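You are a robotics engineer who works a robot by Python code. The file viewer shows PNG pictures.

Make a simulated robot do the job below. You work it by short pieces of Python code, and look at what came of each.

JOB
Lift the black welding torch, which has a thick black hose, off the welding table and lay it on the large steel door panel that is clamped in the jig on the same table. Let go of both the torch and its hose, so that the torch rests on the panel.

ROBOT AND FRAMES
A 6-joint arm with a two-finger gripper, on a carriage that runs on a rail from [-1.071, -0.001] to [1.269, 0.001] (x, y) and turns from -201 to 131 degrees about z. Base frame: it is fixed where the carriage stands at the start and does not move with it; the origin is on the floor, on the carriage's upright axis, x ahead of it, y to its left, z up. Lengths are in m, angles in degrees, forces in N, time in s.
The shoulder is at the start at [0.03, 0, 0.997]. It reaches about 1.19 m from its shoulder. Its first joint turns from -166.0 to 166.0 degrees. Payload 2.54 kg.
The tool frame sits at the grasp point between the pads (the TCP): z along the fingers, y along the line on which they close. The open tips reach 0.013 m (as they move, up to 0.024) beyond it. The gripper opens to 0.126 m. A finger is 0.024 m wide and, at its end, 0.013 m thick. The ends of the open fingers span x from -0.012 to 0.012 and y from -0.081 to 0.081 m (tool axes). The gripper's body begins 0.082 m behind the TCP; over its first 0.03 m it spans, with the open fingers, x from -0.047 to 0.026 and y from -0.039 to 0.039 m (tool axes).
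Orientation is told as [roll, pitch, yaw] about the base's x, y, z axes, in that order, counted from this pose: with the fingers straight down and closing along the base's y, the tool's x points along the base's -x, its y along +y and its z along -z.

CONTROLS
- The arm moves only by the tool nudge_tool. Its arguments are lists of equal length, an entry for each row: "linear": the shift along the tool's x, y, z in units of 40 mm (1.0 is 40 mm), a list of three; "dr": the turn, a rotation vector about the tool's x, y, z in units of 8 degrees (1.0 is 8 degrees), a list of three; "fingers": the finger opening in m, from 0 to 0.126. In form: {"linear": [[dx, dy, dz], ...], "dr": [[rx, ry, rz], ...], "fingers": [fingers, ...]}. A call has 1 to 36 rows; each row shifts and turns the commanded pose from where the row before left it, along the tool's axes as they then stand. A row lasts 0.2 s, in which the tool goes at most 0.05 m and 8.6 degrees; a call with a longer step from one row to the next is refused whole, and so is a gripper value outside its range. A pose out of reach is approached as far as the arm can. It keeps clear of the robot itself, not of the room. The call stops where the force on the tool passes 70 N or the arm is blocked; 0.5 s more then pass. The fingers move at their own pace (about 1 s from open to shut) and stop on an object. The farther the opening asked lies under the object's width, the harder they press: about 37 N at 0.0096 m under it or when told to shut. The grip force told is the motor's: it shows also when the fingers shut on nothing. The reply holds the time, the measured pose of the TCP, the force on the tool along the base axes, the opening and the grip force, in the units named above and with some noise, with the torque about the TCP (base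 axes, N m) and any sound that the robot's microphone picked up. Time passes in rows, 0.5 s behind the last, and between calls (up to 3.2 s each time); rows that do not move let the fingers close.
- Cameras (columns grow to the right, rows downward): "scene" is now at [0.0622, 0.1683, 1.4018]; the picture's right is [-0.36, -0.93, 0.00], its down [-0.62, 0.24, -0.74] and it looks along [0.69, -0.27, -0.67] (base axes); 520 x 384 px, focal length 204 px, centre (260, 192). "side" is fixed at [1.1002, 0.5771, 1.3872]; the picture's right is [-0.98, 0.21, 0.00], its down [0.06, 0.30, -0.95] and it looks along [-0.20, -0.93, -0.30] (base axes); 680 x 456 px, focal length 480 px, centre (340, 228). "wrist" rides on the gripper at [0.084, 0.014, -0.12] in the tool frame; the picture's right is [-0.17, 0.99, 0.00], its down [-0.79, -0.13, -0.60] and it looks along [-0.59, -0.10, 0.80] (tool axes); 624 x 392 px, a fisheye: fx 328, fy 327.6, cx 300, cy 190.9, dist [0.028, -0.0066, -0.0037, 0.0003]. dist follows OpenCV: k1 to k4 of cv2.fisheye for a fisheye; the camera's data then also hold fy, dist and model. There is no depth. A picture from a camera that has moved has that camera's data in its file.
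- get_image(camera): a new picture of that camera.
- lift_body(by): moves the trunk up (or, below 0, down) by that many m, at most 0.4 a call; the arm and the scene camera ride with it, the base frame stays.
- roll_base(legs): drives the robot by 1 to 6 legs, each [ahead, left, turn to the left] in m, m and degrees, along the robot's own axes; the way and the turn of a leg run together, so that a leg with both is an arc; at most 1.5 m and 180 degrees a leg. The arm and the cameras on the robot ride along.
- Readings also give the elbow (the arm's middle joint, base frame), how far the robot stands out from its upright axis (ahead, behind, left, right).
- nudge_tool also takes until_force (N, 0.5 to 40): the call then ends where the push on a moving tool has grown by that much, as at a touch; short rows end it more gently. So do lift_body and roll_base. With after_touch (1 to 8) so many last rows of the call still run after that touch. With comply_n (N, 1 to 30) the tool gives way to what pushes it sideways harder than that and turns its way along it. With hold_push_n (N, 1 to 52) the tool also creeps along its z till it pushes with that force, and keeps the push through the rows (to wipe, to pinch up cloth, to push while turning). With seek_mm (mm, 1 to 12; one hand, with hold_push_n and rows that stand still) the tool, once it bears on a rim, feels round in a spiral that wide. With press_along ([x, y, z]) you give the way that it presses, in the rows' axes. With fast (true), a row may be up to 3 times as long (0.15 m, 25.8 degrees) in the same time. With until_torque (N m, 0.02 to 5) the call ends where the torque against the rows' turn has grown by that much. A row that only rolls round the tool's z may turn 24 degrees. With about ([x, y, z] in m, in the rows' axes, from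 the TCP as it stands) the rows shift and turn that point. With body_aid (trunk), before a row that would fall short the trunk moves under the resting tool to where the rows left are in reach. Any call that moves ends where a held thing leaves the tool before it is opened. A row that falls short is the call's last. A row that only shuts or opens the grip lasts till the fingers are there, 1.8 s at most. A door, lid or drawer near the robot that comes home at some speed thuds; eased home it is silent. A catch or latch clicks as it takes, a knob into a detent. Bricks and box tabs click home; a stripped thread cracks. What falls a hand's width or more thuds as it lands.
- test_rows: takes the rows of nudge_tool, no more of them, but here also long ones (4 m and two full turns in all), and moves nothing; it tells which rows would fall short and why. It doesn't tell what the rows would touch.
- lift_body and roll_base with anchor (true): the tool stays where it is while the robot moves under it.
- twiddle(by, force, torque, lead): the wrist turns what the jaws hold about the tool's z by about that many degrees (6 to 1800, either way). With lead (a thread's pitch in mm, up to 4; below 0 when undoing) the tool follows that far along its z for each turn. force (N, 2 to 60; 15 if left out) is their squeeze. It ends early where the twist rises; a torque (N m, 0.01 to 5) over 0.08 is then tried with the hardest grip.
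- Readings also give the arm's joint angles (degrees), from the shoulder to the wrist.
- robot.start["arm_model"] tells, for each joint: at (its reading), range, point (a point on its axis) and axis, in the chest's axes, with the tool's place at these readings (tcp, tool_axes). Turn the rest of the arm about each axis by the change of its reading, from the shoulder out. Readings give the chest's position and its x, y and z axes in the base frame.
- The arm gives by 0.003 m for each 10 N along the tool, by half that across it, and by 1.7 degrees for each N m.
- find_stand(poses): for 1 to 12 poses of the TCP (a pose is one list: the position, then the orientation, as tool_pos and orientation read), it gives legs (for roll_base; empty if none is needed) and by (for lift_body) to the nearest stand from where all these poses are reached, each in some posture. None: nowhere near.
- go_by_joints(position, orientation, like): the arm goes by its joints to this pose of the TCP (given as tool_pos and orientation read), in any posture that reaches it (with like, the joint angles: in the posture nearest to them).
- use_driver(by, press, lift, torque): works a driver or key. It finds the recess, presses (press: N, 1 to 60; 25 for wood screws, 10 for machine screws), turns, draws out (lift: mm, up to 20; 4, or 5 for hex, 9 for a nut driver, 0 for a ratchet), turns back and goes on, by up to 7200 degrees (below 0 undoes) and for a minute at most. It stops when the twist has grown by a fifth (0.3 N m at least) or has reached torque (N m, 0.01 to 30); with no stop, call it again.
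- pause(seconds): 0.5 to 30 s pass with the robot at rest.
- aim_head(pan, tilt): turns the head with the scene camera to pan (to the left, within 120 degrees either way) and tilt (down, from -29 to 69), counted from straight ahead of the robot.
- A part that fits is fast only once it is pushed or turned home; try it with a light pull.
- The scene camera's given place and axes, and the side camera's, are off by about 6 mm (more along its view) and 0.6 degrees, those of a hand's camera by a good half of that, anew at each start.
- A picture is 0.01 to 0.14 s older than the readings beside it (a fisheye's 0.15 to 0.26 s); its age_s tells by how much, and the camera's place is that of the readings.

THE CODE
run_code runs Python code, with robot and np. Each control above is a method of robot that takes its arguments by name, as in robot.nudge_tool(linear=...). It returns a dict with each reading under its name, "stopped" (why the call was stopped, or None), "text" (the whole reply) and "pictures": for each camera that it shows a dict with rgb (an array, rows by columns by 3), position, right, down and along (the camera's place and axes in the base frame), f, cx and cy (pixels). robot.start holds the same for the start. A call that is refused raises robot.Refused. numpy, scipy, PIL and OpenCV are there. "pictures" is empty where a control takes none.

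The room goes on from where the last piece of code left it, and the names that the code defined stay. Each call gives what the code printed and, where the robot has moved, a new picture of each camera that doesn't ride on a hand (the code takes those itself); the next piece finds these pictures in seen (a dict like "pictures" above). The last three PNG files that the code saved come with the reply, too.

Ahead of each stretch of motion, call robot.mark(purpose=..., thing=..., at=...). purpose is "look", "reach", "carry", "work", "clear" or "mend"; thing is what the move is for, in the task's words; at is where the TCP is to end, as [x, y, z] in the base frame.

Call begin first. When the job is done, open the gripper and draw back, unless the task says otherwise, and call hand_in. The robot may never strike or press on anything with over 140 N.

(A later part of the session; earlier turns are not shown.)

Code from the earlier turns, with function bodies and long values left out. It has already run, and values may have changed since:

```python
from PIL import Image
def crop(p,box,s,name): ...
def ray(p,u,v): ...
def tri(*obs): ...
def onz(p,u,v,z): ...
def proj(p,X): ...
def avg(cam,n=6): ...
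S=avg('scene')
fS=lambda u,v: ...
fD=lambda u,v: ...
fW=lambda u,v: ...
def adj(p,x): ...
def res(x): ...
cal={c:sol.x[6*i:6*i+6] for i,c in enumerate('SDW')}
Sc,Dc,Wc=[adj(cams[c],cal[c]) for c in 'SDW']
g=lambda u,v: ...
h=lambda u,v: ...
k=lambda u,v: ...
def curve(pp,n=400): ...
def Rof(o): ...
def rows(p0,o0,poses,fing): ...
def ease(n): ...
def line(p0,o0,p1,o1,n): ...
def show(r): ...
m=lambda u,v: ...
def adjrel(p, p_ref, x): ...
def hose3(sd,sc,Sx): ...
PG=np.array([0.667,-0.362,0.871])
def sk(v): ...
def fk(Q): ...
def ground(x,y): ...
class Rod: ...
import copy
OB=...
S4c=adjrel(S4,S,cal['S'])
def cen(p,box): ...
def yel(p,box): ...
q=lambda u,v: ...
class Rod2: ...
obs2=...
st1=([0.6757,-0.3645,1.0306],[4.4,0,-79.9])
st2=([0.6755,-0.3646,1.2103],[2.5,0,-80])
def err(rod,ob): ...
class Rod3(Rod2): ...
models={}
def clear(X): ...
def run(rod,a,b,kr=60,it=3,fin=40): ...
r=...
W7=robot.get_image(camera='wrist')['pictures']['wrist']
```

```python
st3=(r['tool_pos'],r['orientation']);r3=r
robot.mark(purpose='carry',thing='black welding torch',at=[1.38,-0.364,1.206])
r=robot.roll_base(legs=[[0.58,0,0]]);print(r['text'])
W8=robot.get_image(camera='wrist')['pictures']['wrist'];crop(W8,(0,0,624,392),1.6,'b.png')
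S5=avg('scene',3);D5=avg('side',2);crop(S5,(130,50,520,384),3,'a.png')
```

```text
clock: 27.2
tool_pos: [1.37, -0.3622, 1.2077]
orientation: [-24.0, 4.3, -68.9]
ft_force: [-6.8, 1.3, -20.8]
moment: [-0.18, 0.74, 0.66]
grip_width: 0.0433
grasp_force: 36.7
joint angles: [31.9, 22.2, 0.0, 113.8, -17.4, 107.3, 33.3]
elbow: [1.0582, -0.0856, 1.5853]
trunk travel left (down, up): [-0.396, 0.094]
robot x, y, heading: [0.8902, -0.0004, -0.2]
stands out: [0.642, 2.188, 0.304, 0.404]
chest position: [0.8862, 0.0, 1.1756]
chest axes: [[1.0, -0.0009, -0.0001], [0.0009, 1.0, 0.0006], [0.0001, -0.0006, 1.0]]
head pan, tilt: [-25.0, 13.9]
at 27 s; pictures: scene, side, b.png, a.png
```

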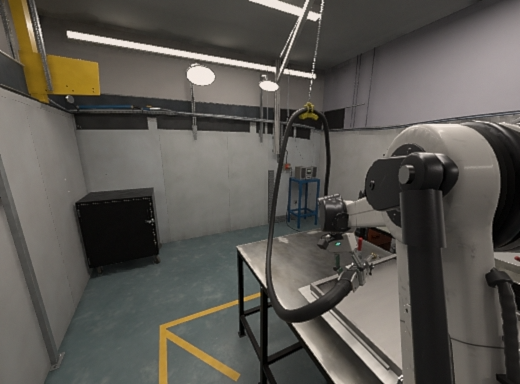

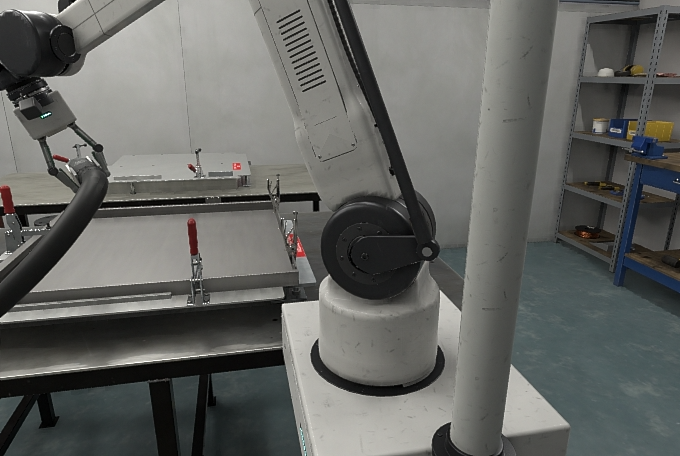

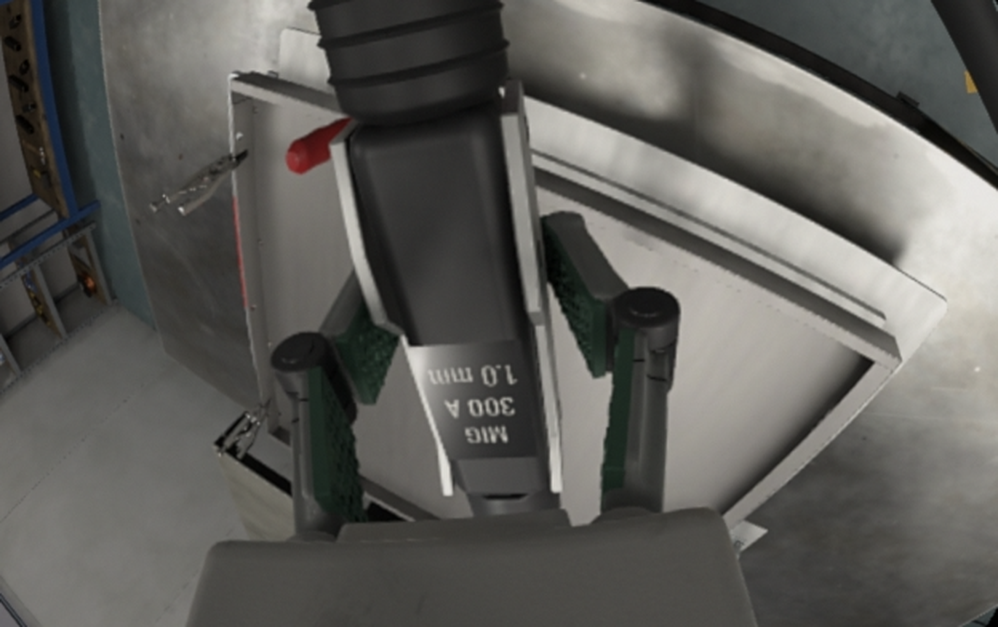

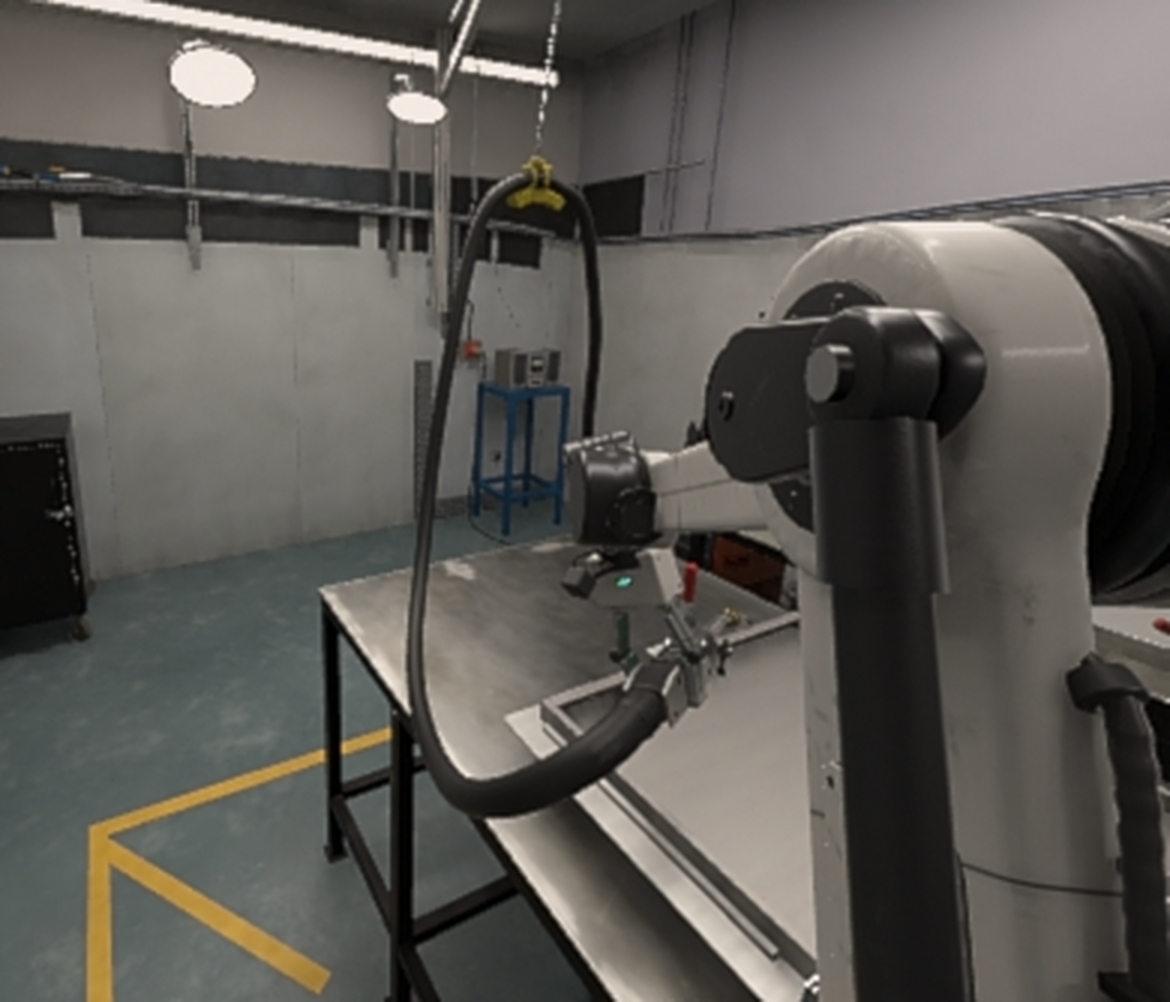

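```python
from PIL import ImageDraw
st4=(r['tool_pos'],r['orientation']);S5c=adjrel(S5,S,cal['S'])
cur={}
im=Image.fromarray(S5['rgb']).resize((1300,960),Image.LANCZOS);dr_=ImageDraw.Draw(im)
for key,col in[((0,1.2,2),'red'),((100,1.8,1),'cyan')]:
    rod=Rod3(key[1],5,key[0],key[2],10)
    print(key,*run(rod,(PG,[12,0,-80.7]),st1),*run(rod,st1,st2),*run(rod,st2,st3),*run(rod,st3,st4))
    cur[key]=rod
    for X in rod.X:
        u,v=proj(S5c,X)*2.5;dr_.ellipse([u-3,v-3,u+3,v+3],fill=col)
im.save('a.png')
for key,rod in cur.items():
    print(key)
    for xy in([1.28,-.70],[1.32,-.68],[1.32,-.74],[1.37,-.66],[1.26,-.80],[1.28,-.88]):
        for yaw in(-40,-25,-10):
            r2=copy.deepcopy(rod);b=(xy+[1.12],[-20,12,yaw]);o1=run(r2,st4,b,it=2,fin=20);c1=clear(r2.X);c=(xy+[.937],[13,3,yaw]);out=run(r2,b,c,it=2)
            print(xy,yaw,o1[1],c1,'lo',*out,clear(r2.X),r2.con)
```

```text
(0, 1.2, 2) [-1.3  0.4 -4.4] [0.02 0.45 0.2 ] [-2.4  0.8 -5.2] [0.11 1.19 0.41] [-1.6 -0.  -3.8] [-0.04 -0.37 -0.3 ] [-6.5  2.  -6. ] [0.07 1.32 0.55]
(100, 1.8, 1) [-1.1  0.4 -4.4] [0.02 0.38 0.21] [-2.1  0.9 -5.3] [0.1  1.14 0.48] [-1.4  0.  -3.7] [ 0.02 -0.64 -0.36] [-4.7  1.7 -5.5] [0.15 0.31 0.51]
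(0, 1.2, 2)
[1.28, -0.7] -40 [-0.39  0.32  0.53] {'handle': 0.07, 'arm': 0.06, 'spindle': 0.06} lo [-6.   0.2 14. ] [3.73 1.42 1.52] {'handle': 0.07, 'arm': 0.02, 'spindle': 0.02} [[1.31, -0.44, 0.94], [1.24, -0.48, 0.94]]
[1.28, -0.7] -25 [-0.3  -0.06 -0.  ] {'handle': 0.05, 'arm': 0.03, 'spindle': 0.04} lo [-5.2 -0.5 13.3] [3.33 2.06 0.92] {'handle': 0.05, 'arm': 0.02, 'spindle': 0.04} [[1.25, -0.44, 0.94], [1.19, -0.5, 0.94]]
[1.28, -0.7] -10 [-0.12 -0.38 -0.55] {'handle': 0.04, 'arm': 0.01, 'spindle': 0.05} lo [-4.4 -1.1  6.7] [2.03 1.61 0.28] {'handle': 0.02, 'arm': 0.03, 'spindle': 0.06} [[1.19, -0.46, 0.94]]
[1.32, -0.68] -40 [-0.37  0.38  0.58] {'handle': 0.07, 'arm': 0.09, 'spindle': 0.08} lo [-5.2  0.2 12.5] [3.83 1.54 1.56] {'handle': 0.08, 'arm': 0.02, 'spindle': 0.01} [[1.28, -0.46, 0.94]]
[1.32, -0.68] -25 [-0.34 -0.    0.06] {'handle': 0.06, 'arm': 0.06, 'spindle': 0.06} lo [-5.4 -0.4 13.3] [3.32 2.07 0.98] {'handle': 0.06, 'arm': 0.02, 'spindle': 0.02} [[1.29, -0.42, 0.94], [1.23, -0.48, 0.94]]
[1.32, -0.68] -10 [-0.16 -0.33 -0.46] {'handle': 0.05, 'arm': 0.03, 'spindle': 0.04} lo [-4.6 -1.1  6.6] [2.01 1.62 0.36] {'handle': 0.03, 'arm': 0.03, 'spindle': 0.04} [[1.23, -0.44, 0.94]]
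[1.32, -0.74] -40 [1.11 0.21 0.96] {'handle': 0.12, 'arm': 0.1, 'spindle': 0.07} lo [-6.3  0.2 10.6] [3.35 0.52 1.91] {'handle': 0.12, 'arm': 0.04, 'spindle': 0.04} [[1.42, -0.44, 0.94], [1.35, -0.48, 0.94]]
[1.32, -0.74] -25 [0.85 0.15 0.38] {'handle': 0.1, 'arm': 0.06, 'spindle': 0.04} lo [-5.6 -0.4  9.6] [3.05 1.15 1.31] {'handle': 0.1, 'arm': 0.03, 'spindle': 0.02} [[1.35, -0.43, 0.95], [1.28, -0.48, 0.94]]
[1.32, -0.74] -10 [ 0.66 -0.01 -0.22] {'handle': 0.08, 'arm': 0.04, 'spindle': 0.01} lo [-4.7 -1.   8.5] [2.64 1.65 0.64] {'handle': 0.07, 'arm': 0.02, 'spindle': 0.01} [[1.28, -0.44, 0.95], [1.22, -0.5, 0.94]]
[1.37, -0.66] -40 [-0.46  0.44  0.65] {'handle': 0.1, 'arm': 0.12, 'spindle': 0.11} lo [-6.2  0.2 13.2] [2.75 2.58 1.46] {'handle': 0.1, 'arm': 0.06, 'spindle': 0.06} [[1.33, -0.44, 0.94], [1.27, -0.49, 0.94]]
[1.37, -0.66] -25 [-0.38  0.05  0.15] {'handle': 0.08, 'arm': 0.09, 'spindle': 0.08} lo [-5.5 -0.5  7.6] [1.71 2.09 0.91] {'handle': 0.08, 'arm': 0.03, 'spindle': 0.02} [[1.28, -0.46, 0.93]]
[1.37, -0.66] -10 [-0.21 -0.28 -0.36] {'handle': 0.07, 'arm': 0.06, 'spindle': 0.05} lo [-4.4 -0.7 11.5] [2.87 2.68 0.48] {'handle': 0.06, 'arm': 0.02, 'spindle': 0.0} [[1.23, -0.49, 0.94]]
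[1.26, -0.8] -40 [ 1.51 -0.06  1.14] {'arm': 0.07, 'spindle': 0.05} lo [-6.   0.1  5.7] [2.41 0.03 2.06] {'arm': 0.05, 'spindle': 0.04} [[1.43, -0.46, 0.95], [1.36, -0.5, 0.94]]
[1.26, -0.8] -25 [1.25 0.01 0.49] {'handle': 0.11, 'arm': 0.04, 'spindle': 0.02} lo [-5.3 -0.5  4.9] [2.19 0.56 1.36] {'handle': 0.11, 'arm': 0.03, 'spindle': 0.02} [[1.35, -0.44, 0.95], [1.29, -0.49, 0.94]]
[1.26, -0.8] -10 [ 1.03 -0.06 -0.18] {'handle': 0.08, 'arm': 0.01, 'spindle': 0.0} lo [-4.4 -1.   3.8] [1.87 0.9  0.63] {'handle': 0.07, 'arm': 0.02, 'spindle': 0.01} [[1.28, -0.44, 0.95], [1.22, -0.5, 0.94]]
[1.28, -0.88] -40 [ 1.47 -0.07  1.48] {'spindle': 0.12} lo [-6.  -0.2 -0.5] [0.82 0.09 2.3 ] {'spindle': 0.12} [[1.58, -0.44, 0.96], [1.51, -0.48, 0.95]]
[1.28, -0.88] -25 [1.4  0.03 0.83] {'arm': 0.09, 'spindle': 0.09} lo [-5.3 -0.6 -1.2] [0.67 0.27 1.59] {'arm': 0.1, 'spindle': 0.09} [[1.43, -0.46, 0.95]]
[1.28, -0.88] -10 [ 1.07 -0.03  0.12] {'arm': 0.06, 'spindle': 0.06} lo [-4.4 -1.1 -2. ] [0.49 0.31 0.84] {'arm': 0.06, 'spindle': 0.05} [[1.35, -0.46, 0.95]]
(100, 1.8, 1)
[1.28, -0.7] -40 [-0.03 -0.36  0.1 ] {'handle': 0.07, 'arm': 0.07, 'spindle': 0.06} lo [-4.2  0.7 12.8] [3.41 1.29 1.01] {'handle': 0.07, 'arm': 0.02, 'spindle': 0.02} [[1.31, -0.44, 0.94], [1.24, -0.48, 0.94]]
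[1.28, -0.7] -25 [ 0.12 -0.6  -0.58] {'handle': 0.06, 'arm': 0.05, 'spindle': 0.05} lo [-3.6 -0.1 11.9] [3.04 1.87 0.26] {'handle': 0.05, 'arm': 0.02, 'spindle': 0.04} [[1.25, -0.45, 0.94], [1.19, -0.5, 0.94]]
[1.28, -0.7] -10 [ 0.35 -0.79 -1.21] {'handle': 0.05, 'arm': 0.03, 'spindle': 0.04} lo [-3.  -0.8  5.3] [ 1.88  1.41 -0.46] {'handle': 0.03, 'arm': 0.02, 'spindle': 0.05} [[1.19, -0.47, 0.94]]
[1.32, -0.68] -40 [-0.04 -0.34  0.12] {'handle': 0.07, 'arm': 0.1, 'spindle': 0.08} lo [-4.2  0.8 12.7] [3.4  1.27 1.01] {'handle': 0.08, 'arm': 0.02, 'spindle': 0.01} [[1.35, -0.42, 0.94], [1.28, -0.46, 0.94]]
[1.32, -0.68] -25 [ 0.11 -0.59 -0.54] {'handle': 0.07, 'arm': 0.07, 'spindle': 0.06} lo [-3.8 -0.  11.8] [3.03 1.86 0.29] {'handle': 0.06, 'arm': 0.02, 'spindle': 0.01} [[1.29, -0.43, 0.94], [1.23, -0.48, 0.94]]
[1.32, -0.68] -10 [ 0.33 -0.77 -1.17] {'handle': 0.06, 'arm': 0.05, 'spindle': 0.04} lo [-3.1 -0.8  5.2] [ 1.87  1.39 -0.42] {'handle': 0.04, 'arm': 0.03, 'spindle': 0.03} [[1.23, -0.45, 0.94]]
[1.32, -0.74] -40 [-0.   -0.29  0.26] {'arm': 0.1, 'spindle': 0.07} lo [-4.3  0.9  8.7] [2.83 0.54 1.3 ] {'handle': 0.12, 'arm': 0.05, 'spindle': 0.04} [[1.42, -0.44, 0.95], [1.34, -0.48, 0.94]]
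[1.32, -0.74] -25 [ 0.38 -0.49 -0.34] {'handle': 0.11, 'arm': 0.07, 'spindle': 0.04} lo [-3.8  0.1  7.6] [2.57 1.06 0.56] {'handle': 0.1, 'arm': 0.03, 'spindle': 0.02} [[1.35, -0.44, 0.95], [1.29, -0.49, 0.94]]
[1.32, -0.74] -10 [ 0.37 -0.69 -0.99] {'handle': 0.1, 'arm': 0.04, 'spindle': 0.02} lo [-3.2 -0.7  2.1] [ 1.49  0.82 -0.19] {'handle': 0.08, 'arm': 0.03, 'spindle': 0.01} [[1.29, -0.45, 0.94]]
[1.37, -0.66] -40 [-0.06 -0.33  0.15] {'handle': 0.1, 'spindle': 0.11} lo [-4.3  0.7 13.7] [2.95 2.16 0.88] {'handle': 0.1, 'arm': 0.06, 'spindle': 0.06} [[1.33, -0.44, 0.94], [1.27, -0.5, 0.95]]
[1.37, -0.66] -25 [ 0.09 -0.57 -0.49] {'handle': 0.08, 'arm': 0.1, 'spindle': 0.08} lo [-3.8 -0.1  7.7] [1.92 1.8  0.19] {'handle': 0.08, 'arm': 0.04, 'spindle': 0.03} [[1.28, -0.46, 0.93]]
[1.37, -0.66] -10 [ 0.31 -0.75 -1.1 ] {'handle': 0.08, 'arm': 0.07, 'spindle': 0.05} lo [-3.3 -0.8 10.8] [ 2.56  2.31 -0.35] {'handle': 0.07, 'arm': 0.02, 'spindle': 0.01} [[1.28, -0.43, 0.95], [1.23, -0.49, 0.94]]
[1.26, -0.8] -40 [ 1.07 -0.55  0.6 ] {'arm': 0.08, 'spindle': 0.05} lo [-4.2  0.8  1.3] [1.26 0.07 1.41] {'arm': 0.06, 'spindle': 0.05} [[1.5, -0.43, 0.96], [1.43, -0.47, 0.95]]
[1.26, -0.8] -25 [ 0.87 -0.47 -0.25] {'arm': 0.05, 'spindle': 0.03} lo [-3.7  0.1  3.7] [1.84 0.56 0.63] {'handle': 0.11, 'arm': 0.03, 'spindle': 0.02} [[1.36, -0.45, 0.95], [1.29, -0.5, 0.94]]
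[1.26, -0.8] -10 [ 0.8  -0.59 -0.93] {'handle': 0.11, 'arm': 0.03, 'spindle': 0.02} lo [-3.  -0.7 -0.5] [ 0.99  0.45 -0.17] {'handle': 0.08, 'arm': 0.03, 'spindle': 0.0} [[1.29, -0.46, 0.95]]
[1.28, -0.88] -40 [ 1.17 -0.52  0.92] {'spindle': 0.12} lo [-4.2  0.7 -2.6] [0.22 0.18 1.61] {'spindle': 0.12} [[1.58, -0.46, 0.95], [1.3, -0.62, 0.92]]
[1.28, -0.88] -25 [ 1.05 -0.47  0.13] {'arm': 0.1, 'spindle': 0.1} lo [-3.8  0.  -1.6] [0.59 0.22 0.85] {'arm': 0.1, 'spindle': 0.09} [[1.44, -0.48, 0.95]]
[1.28, -0.88] -10 [ 0.95 -0.5  -0.62] {'arm': 0.08, 'spindle': 0.08} lo [-3.1 -0.7 -2.4] [0.49 0.26 0.06] {'arm': 0.07, 'spindle': 0.06} [[1.36, -0.48, 0.95]]
at 27 s; pictures: a.png
```

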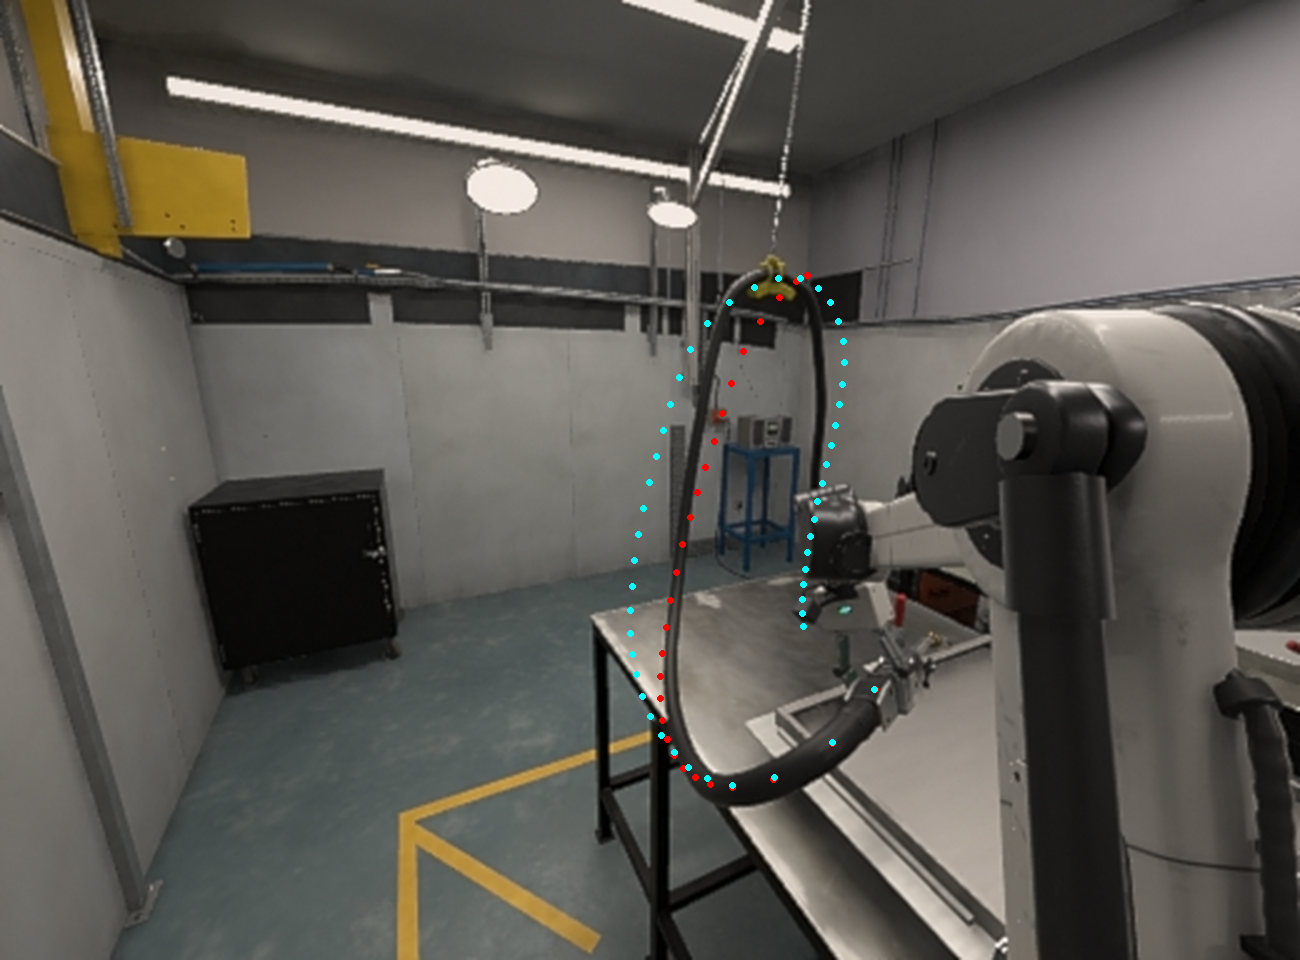

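```python
p0,o0=r['tool_pos'],r['orientation']
for y in(-.82,-.85,-.88,-.91):
    t=robot.test_rows(**rows(p0,o0,[([1.2,-.6,1.2],[-10,0,-40]),([0.89+0.09,y,0.93],[10,0,-10])],0.0))['text'];print(y,t)
print(robot.find_stand(poses=[[1.28,-.87,.93,10,0,-10],[1.28,-.87,1.08,10,0,-10]])['text'])
for key in cur:
    rod=copy.deepcopy(cur[key]);a=st4;print(key)
    for p in([1.37,-.363,1.207],[1.37,-.48,1.2],[1.355,-.6,1.19],[1.335,-.72,1.16],[1.31,-.81,1.11],[1.29,-.86,1.04],[1.28,-.87,.98],[1.28,-.87,.935]):
        b=(p,a[1]);run(rod,a,b,kr=3,it=3,fin=5)
        for _ in range(14):
            out=rod.go(p,rod.o,8,kr=2)
        a=(p,rod.o.copy());print(p,rod.o,*out,clear(rod.X),rod.con)
```

```text
-0.82 every row is in reach
-0.85 every row is in reach
-0.88 every row is in reach
-0.91 every row is in reach
legs: [[0.2984, 0.0005, 0.0], [0.0, 0.0, -30.0]]
by: 0.0
(0, 1.2, 2)
[1.37, -0.363, 1.207] [-39.  12. -62.] [-5.5  1.1 -5.1] [-0.01  0.    0.02] {} []
[1.37, -0.48, 1.2] [-39.  10. -47.] [-5.7 -0.  -4.6] [-0.01 -0.01  0.01] {} [[1.79, -0.29, 0.85]]
[1.355, -0.6, 1.19] [-37.   9. -35.] [-5.3 -0.9 -4.9] [ 0.   -0.02  0.02] {'handle': 0.04, 'arm': 0.11} []
[1.335, -0.72, 1.16] [-24.  12. -20.] [-4.7 -1.6 -4.2] [0.01 0.   0.01] {'handle': 0.1, 'arm': 0.08, 'spindle': 0.05} [[1.36, -0.43, 0.96]]
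[1.31, -0.81, 1.11] [-11.  13.  -9.] [-4.1 -1.8 -4.1] [-0.01 -0.01  0.01] {'handle': 0.11, 'arm': 0.05, 'spindle': 0.03} [[1.36, -0.43, 0.96]]
[1.29, -0.86, 1.04] [-1. 12. -3.] [-3.7 -1.8 -3.9] [ 0.02 -0.    0.01] {'handle': 0.11, 'arm': 0.03, 'spindle': 0.03} [[1.32, -0.46, 0.96]]
[1.28, -0.87, 0.98] [ 8. 12.  1.] [-3.5 -1.7 -3.8] [ 0.01 -0.01  0.  ] {'handle': 0.1, 'arm': 0.02, 'spindle': 0.02} [[1.3, -0.46, 0.95]]
[1.28, -0.87, 0.935] [15. 11.  4.] [-3.4 -1.7 -3.7] [ 0.   -0.01  0.01] {'handle': 0.09, 'arm': 0.02, 'spindle': 0.01} [[1.28, -0.46, 0.95]]
(100, 1.8, 1)
[1.37, -0.363, 1.207] [-25.   7. -59.] [-4.5  1.  -5.2] [ 0.01 -0.01  0.01] {} []
[1.37, -0.48, 1.2] [-24.   7. -49.] [-4.6  0.5 -5.4] [ 0.   -0.01  0.01] {} []
[1.355, -0.6, 1.19] [-23.   6. -40.] [-4.4 -0.1 -5.5] [ 0.01 -0.01  0.01] {'handle': 0.07} []
[1.335, -0.72, 1.16] [-20.   5. -31.] [-4.1 -0.6 -5.5] [-0.01 -0.01  0.  ] {'handle': 0.12, 'arm': 0.1, 'spindle': 0.08} []
[1.31, -0.81, 1.11] [-10.   7. -23.] [-3.7 -0.8 -4.8] [-0.01  0.01  0.  ] {'arm': 0.08, 'spindle': 0.07} [[1.45, -0.45, 0.96]]
[1.29, -0.86, 1.04] [  0.   9. -17.] [-3.4 -0.8 -4.3] [ 0.   -0.01  0.  ] {'arm': 0.07, 'spindle': 0.07} [[1.47, -0.43, 0.96], [1.4, -0.47, 0.96]]
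[1.28, -0.87, 0.98] [  9.  10. -14.] [-3.3 -0.8 -3.9] [-0.    0.01  0.02] {'arm': 0.06, 'spindle': 0.06} [[1.38, -0.47, 0.95]]
[1.28, -0.87, 0.935] [ 15.  11. -10.] [-3.1 -0.7 -3.6] [ 0.01  0.01 -0.  ] {'arm': 0.06, 'spindle': 0.06} [[1.37, -0.47, 0.95]]
at 27 s; pictures: scene, side
```

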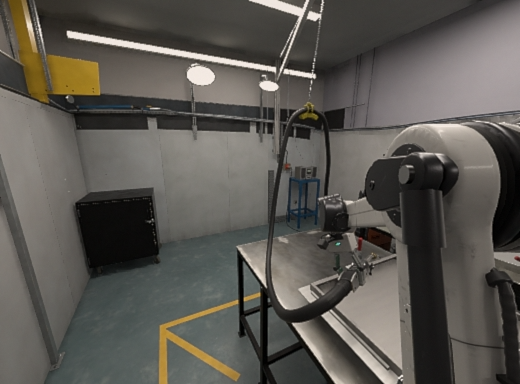

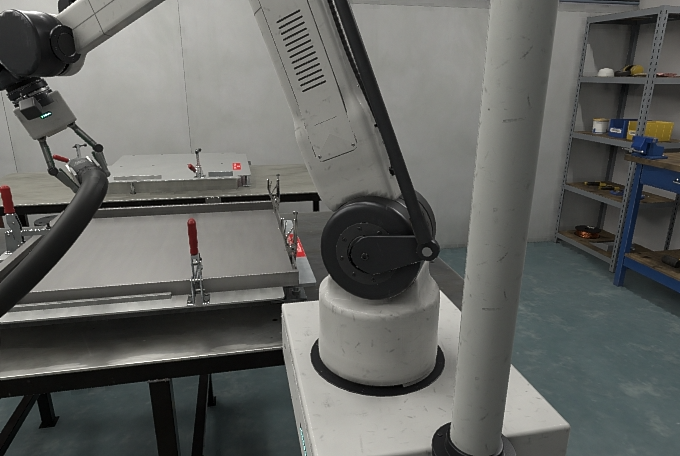

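```python
from scipy.interpolate import PchipInterpolator,CubicSpline
def spline(wps,n):
    A=np.array([list(p)+list(o) for p,o in wps],float);s_=np.r_[0,np.cumsum(np.linalg.norm(np.diff(A[:,:3],axis=0),axis=1))]
    c=CubicSpline(s_/s_[-1],A,bc_type='natural');return [(v[:3],v[3:]) for v in c(ease(n))]
WP=[([1.385,-.5,1.215],[-27,6,-55]),([1.38,-.63,1.205],[-27,6,-44]),([1.355,-.75,1.17],[-20,6,-32]),([1.32,-.845,1.11],[-9,6,-22]),([1.30,-.885,1.03],[1,4,-17])]
for key in cur:
    rod=copy.deepcopy(cur[key]);a=st4;print(key)
    for b in spline([st4]+WP,14):
        out=run(rod,a,b,fin=15);a=b;print(b[0].round(2),b[1].round(),*out,clear(rod.X),rod.con)
for y in(-.89,-.91,-.93):
    print(y,robot.test_rows(**rows(p0,o0,[([1.2,-.6,1.2],[-10,0,-40]),([0.89+0.17,y,0.93],[12,0,-15])],0.0))['text'])
```

```text
(0, 1.2, 2)
[ 1.37 -0.37  1.21] [-24.   4. -68.] [-6.5  1.9 -6. ] [0.05 1.31 0.55] {} []
[ 1.37 -0.4   1.21] [-25.   5. -65.] [-6.5  1.7 -6. ] [0.   1.26 0.56] {} []
[ 1.38 -0.43  1.21] [-26.   5. -61.] [-6.6  1.3 -5.9] [-0.07  1.19  0.57] {} []
[ 1.38 -0.48  1.21] [-27.   6. -57.] [-6.6  0.9 -5.9] [-0.14  1.09  0.58] {} []
[ 1.39 -0.54  1.21] [-28.   6. -52.] [-6.5  0.4 -5.9] [-0.19  0.99  0.61] {} []
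[ 1.38 -0.6   1.21] [-28.   6. -47.] [-6.4 -0.1 -5.9] [-0.24  0.9   0.64] {'handle': 0.11} []
[ 1.38 -0.66  1.2 ] [-26.   6. -41.] [-6.2 -0.6 -5.9] [-0.32  0.83  0.67] {'handle': 0.11} []
[ 1.36 -0.72  1.18] [-22.   6. -35.] [-5.9 -0.9 -5. ] [-0.19  0.74  0.72] {'spindle': 0.11} [[1.46, -0.44, 0.96]]
[ 1.35 -0.78  1.16] [-17.   6. -29.] [-5.7 -1.1 -3. ] [0.37 0.58 0.89] {'arm': 0.12, 'spindle': 0.09} [[1.49, -0.43, 0.95]]
[ 1.33 -0.83  1.13] [-12.   6. -24.] [-5.3 -1.3 -3.5] [0.16 0.55 0.86] {'arm': 0.1, 'spindle': 0.09} [[1.46, -0.45, 0.95]]
[ 1.31 -0.86  1.09] [ -7.   6. -21.] [-5.1 -1.3 -3.3] [0.15 0.5  0.88] {'arm': 0.1, 'spindle': 0.09} [[1.43, -0.47, 0.95]]
[ 1.31 -0.87  1.06] [ -3.   5. -19.] [-4.8 -1.3 -3.3] [0.23 0.46 0.91] {'arm': 0.09, 'spindle': 0.09} [[1.48, -0.42, 0.95], [1.42, -0.47, 0.95]]
[ 1.3  -0.88  1.04] [  0.   4. -17.] [-4.8 -1.3 -2.9] [0.33 0.44 0.95] {'arm': 0.09, 'spindle': 0.09} [[1.47, -0.42, 0.95], [1.41, -0.47, 0.95]]
[ 1.3  -0.88  1.03] [  1.   4. -17.] [-4.8 -1.2 -2.7] [0.43 0.4  1.01] {'arm': 0.09, 'spindle': 0.09} [[1.4, -0.47, 0.95]]
(100, 1.8, 1)
[ 1.37 -0.37  1.21] [-24.   4. -68.] [-4.7  1.7 -5.5] [0.14 0.29 0.49] {} []
[ 1.37 -0.4   1.21] [-25.   5. -65.] [-4.8  1.5 -5.5] [0.13 0.24 0.45] {} []
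[ 1.38 -0.43  1.21] [-26.   5. -61.] [-4.8  1.3 -5.5] [0.11 0.17 0.39] {} []
[ 1.38 -0.48  1.21] [-27.   6. -57.] [-4.8  0.9 -5.4] [0.1  0.09 0.33] {} []
[ 1.39 -0.54  1.21] [-28.   6. -52.] [-4.8  0.6 -5.4] [0.11 0.02 0.29] {} []
[ 1.38 -0.6   1.21] [-28.   6. -47.] [-4.7  0.3 -5.4] [ 0.12 -0.02  0.27] {'handle': 0.11} []
[ 1.38 -0.66  1.2 ] [-26.   6. -41.] [-4.6 -0.1 -5.4] [ 0.09 -0.02  0.24] {'handle': 0.11} []
[ 1.36 -0.72  1.18] [-22.   6. -35.] [-4.3 -0.5 -5.7] [-0.01  0.02  0.19] {'spindle': 0.11} [[1.54, -0.42, 0.95]]
[ 1.35 -0.78  1.16] [-17.   6. -29.] [-4.1 -0.6 -5.3] [-0.02  0.05  0.15] {'arm': 0.12, 'spindle': 0.1} [[1.5, -0.45, 0.96]]
[ 1.33 -0.83  1.13] [-12.   6. -24.] [-3.9 -0.7 -4.9] [0.04 0.06 0.16] {'arm': 0.11, 'spindle': 0.1} [[1.54, -0.43, 0.96]]
[ 1.31 -0.86  1.09] [ -7.   6. -21.] [-3.7 -0.8 -4.8] [-0.02  0.09  0.14] {'arm': 0.1, 'spindle': 0.1} [[1.51, -0.44, 0.96]]
[ 1.31 -0.87  1.06] [ -3.   5. -19.] [-3.6 -0.8 -4.2] [0.11 0.13 0.16] {'arm': 0.1, 'spindle': 0.1} [[1.49, -0.45, 0.96], [1.43, -0.49, 0.96]]
[ 1.3  -0.88  1.04] [  0.   4. -17.] [-3.5 -0.7 -3.7] [0.22 0.17 0.18] {'arm': 0.1, 'spindle': 0.1} [[1.48, -0.45, 0.96], [1.42, -0.49, 0.95]]
[ 1.3  -0.88  1.03] [  1.   4. -17.] [-3.5 -0.7 -3.5] [0.26 0.18 0.19] {'arm': 0.1, 'spindle': 0.1} [[1.48, -0.45, 0.96], [1.41, -0.49, 0.95]]
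-0.89 every row is in reach
-0.91 would fall short: row 2 (row 2: joint 2 at its end (1 is at the shoulder); short by 0.014 m and 1.0 degrees; no clear posture reaches the last pose from here; it does with the tool turned by [-29.0, 8.0, 0.0] degrees about the base axes; with body_aid the robot looks for a place from which the rows are in reach)
-0.93 would fall short: row 2 (row 2: joint 2 at its end (1 is at the shoulder); short by 0.035 m and 3.0 degrees; no clear posture reaches the last pose from here; it does with the tool turned by [-29.0, 8.0, 0.0] degrees about the base axes; with body_aid the robot looks for a place from which the rows are in reach)
at 27 s; pictures: scene, side
```

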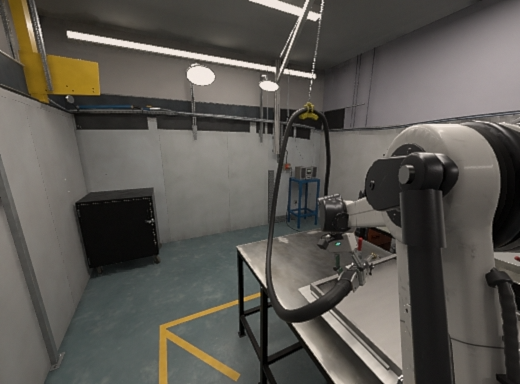

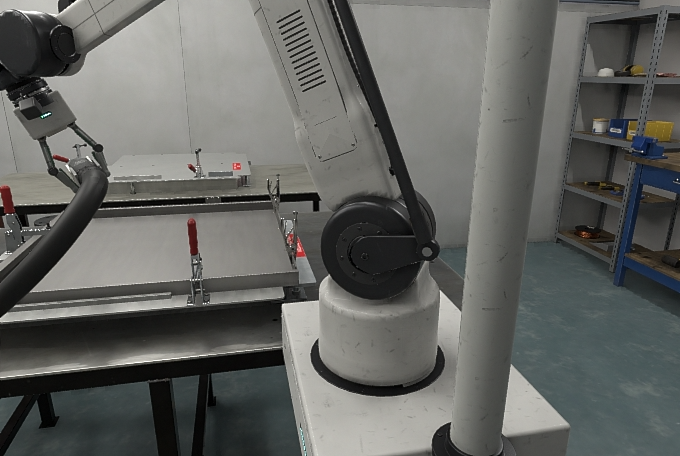

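```python
robot.mark(purpose='carry',thing='black welding torch',at=[1.335,-0.80,1.145])
r=robot.roll_base(legs=[[0.25,0,0]],anchor=True);show(r)
assert r['stopped'] is None
r=robot.aim_head(pan=-62,tilt=36)
p0=r['tool_pos'];o0=[-22.8,4,-70]
ps=spline([(p0,o0),([1.385,-.5,1.215],[-27,6,-55]),([1.38,-.63,1.205],[-27,6,-43]),([1.335,-.80,1.145],[-14,6,-26])],18)
rw=rows(p0,o0,ps,0.0);t=robot.test_rows(**rw)['text'];print(t)
if 'every row' in t:
    r=robot.nudge_tool(**rw);print(r['text'])
W9=robot.get_image(camera='wrist')['pictures']['wrist'];crop(W9,(0,0,624,392),1.6,'b.png')
S6=avg('scene',3);crop(S6,(0,0,520,384),2.4,'a.png')
```

```text
{'stopped': None, 'clock': 32.7, 'tool_pos': [1.3704, -0.3622, 1.2072], 'orientation': [-24.7, 4.5, -68.3], 'ft_force': [-6.8, 0.4, -19.3], 'moment': [-0.23, 0.66, 0.61], 'grip_width': 0.0433, 'grasp_force': 36.6, 'joint angles': [48.6, -0.9, 0.0, 119.1, -22.2, 101.9, 16.4], 'robot x, y, heading': [1.1366, 0.0003, 0.0]}
every row is in reach
clock: 38.2
tool_pos: [1.3491, -0.8013, 1.1472]
orientation: [-14.3, 7.7, -24.3]
ft_force: [-4.4, 1.3, -17.8]
moment: [0.26, -0.02, 0.05]
grip_width: 0.0429
grasp_force: 36.3
joint angles: [73.0, 42.7, 0.0, 108.3, -15.2, 84.2, -48.9]
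elbow: [1.2604, -0.2865, 1.5051]
joints allow a turn about the tool's z of: [220.0, -120.0]
trunk travel left (down, up): [-0.396, 0.094]
robot x, y, heading: [1.1365, 0.0003, 0.0]
stands out: [0.36, 2.44, 0.291, 0.845]
chest position: [1.1389, 0.0001, 1.1754]
chest axes: [[1.0, 0.0001, 0.0001], [-0.0001, 1.0, 0.0009], [-0.0001, -0.0009, 1.0]]
head pan, tilt: [-61.9, 36.0]
at 38 s; pictures: scene, side, b.png, a.png
```

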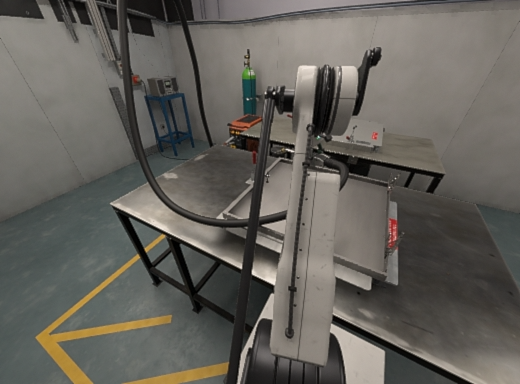

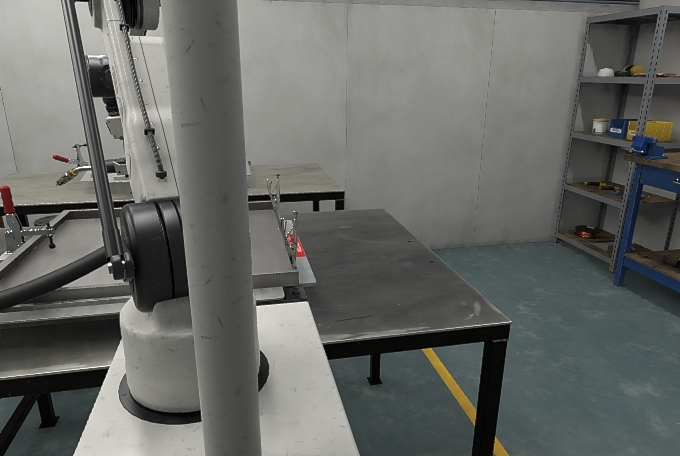

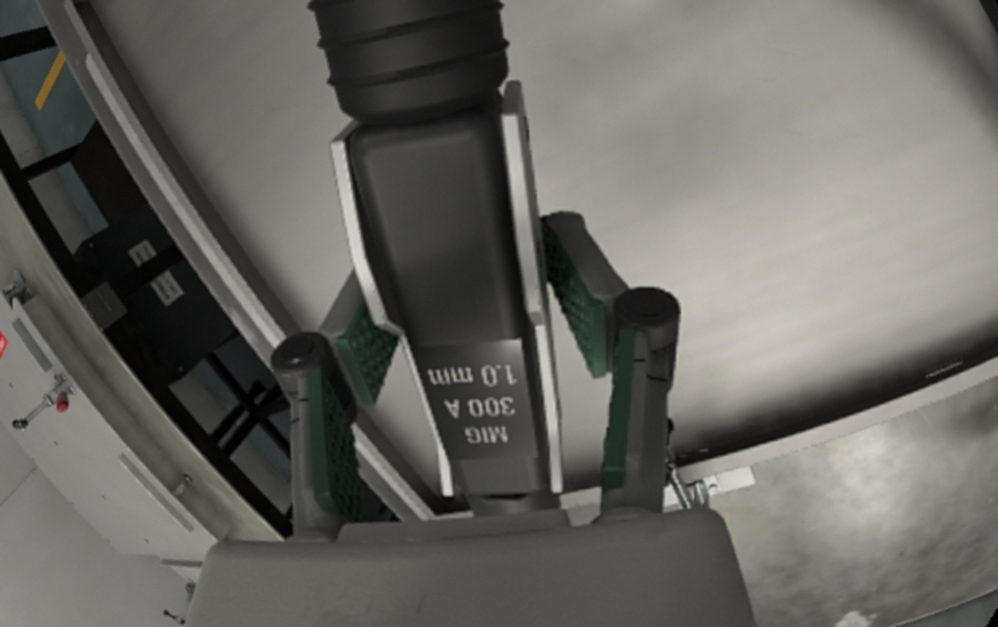

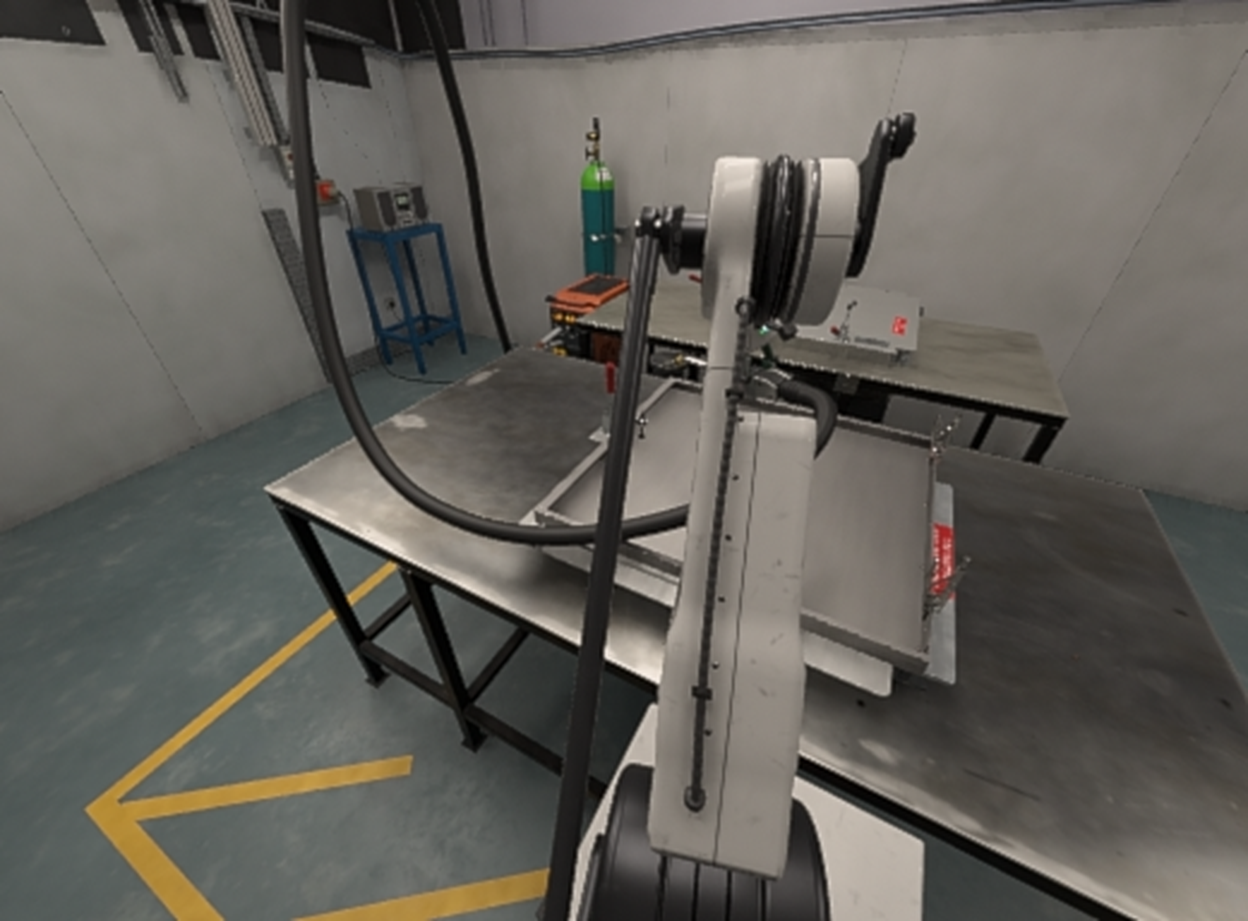

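```python
p0,o0=r['tool_pos'],r['orientation']
ps=spline([(p0,o0),([1.315,-.853,1.06],[-3,4,-20]),([1.30,-.87,0.958],[9,-0.5,-17])],12)
rw=rows(p0,o0,ps,0.0);t=robot.test_rows(**rw)['text'];print(t)
robot.mark(purpose='carry',thing='black welding torch',at=[1.30,-0.87,0.936])
if 'every row' in t:
    r=robot.nudge_tool(**rw);print(r['text'])
W9=robot.get_image(camera='wrist')['pictures']['wrist'];crop(W9,(0,0,624,392),1.6,'b.png')
S6=avg('scene',3);crop(S6,(160,100,420,300),4.5,'a.png')
D6=avg('side',2);crop(D6,(0,130,240,330),4.5,'c.png')
```

```text
every row is in reach
clock: 41.2
tool_pos: [1.3005, -0.8727, 0.96]
orientation: [9.3, -0.9, -17.0]
ft_force: [-5.4, 0.0, -11.5]
moment: [0.44, -0.14, 0.12]
grip_width: 0.0432
grasp_force: 36.6
joint angles: [82.7, 71.0, 0.0, 108.0, 4.6, 98.0, -65.5]
elbow: [1.2171, -0.4175, 1.3216]
joints allow a turn about the tool's z of: [230.0, -100.0]
trunk travel left (down, up): [-0.396, 0.094]
robot x, y, heading: [1.1365, 0.0003, 0.0]
stands out: [0.36, 2.44, 0.291, 0.956]
chest position: [1.1387, 0.0002, 1.1754]
chest axes: [[1.0, 0.0001, 0.0002], [-0.0001, 1.0, 0.0008], [-0.0002, -0.0008, 1.0]]
head pan, tilt: [-61.9, 36.0]
at 41 s; pictures: scene, side, b.png, a.png, c.png
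```

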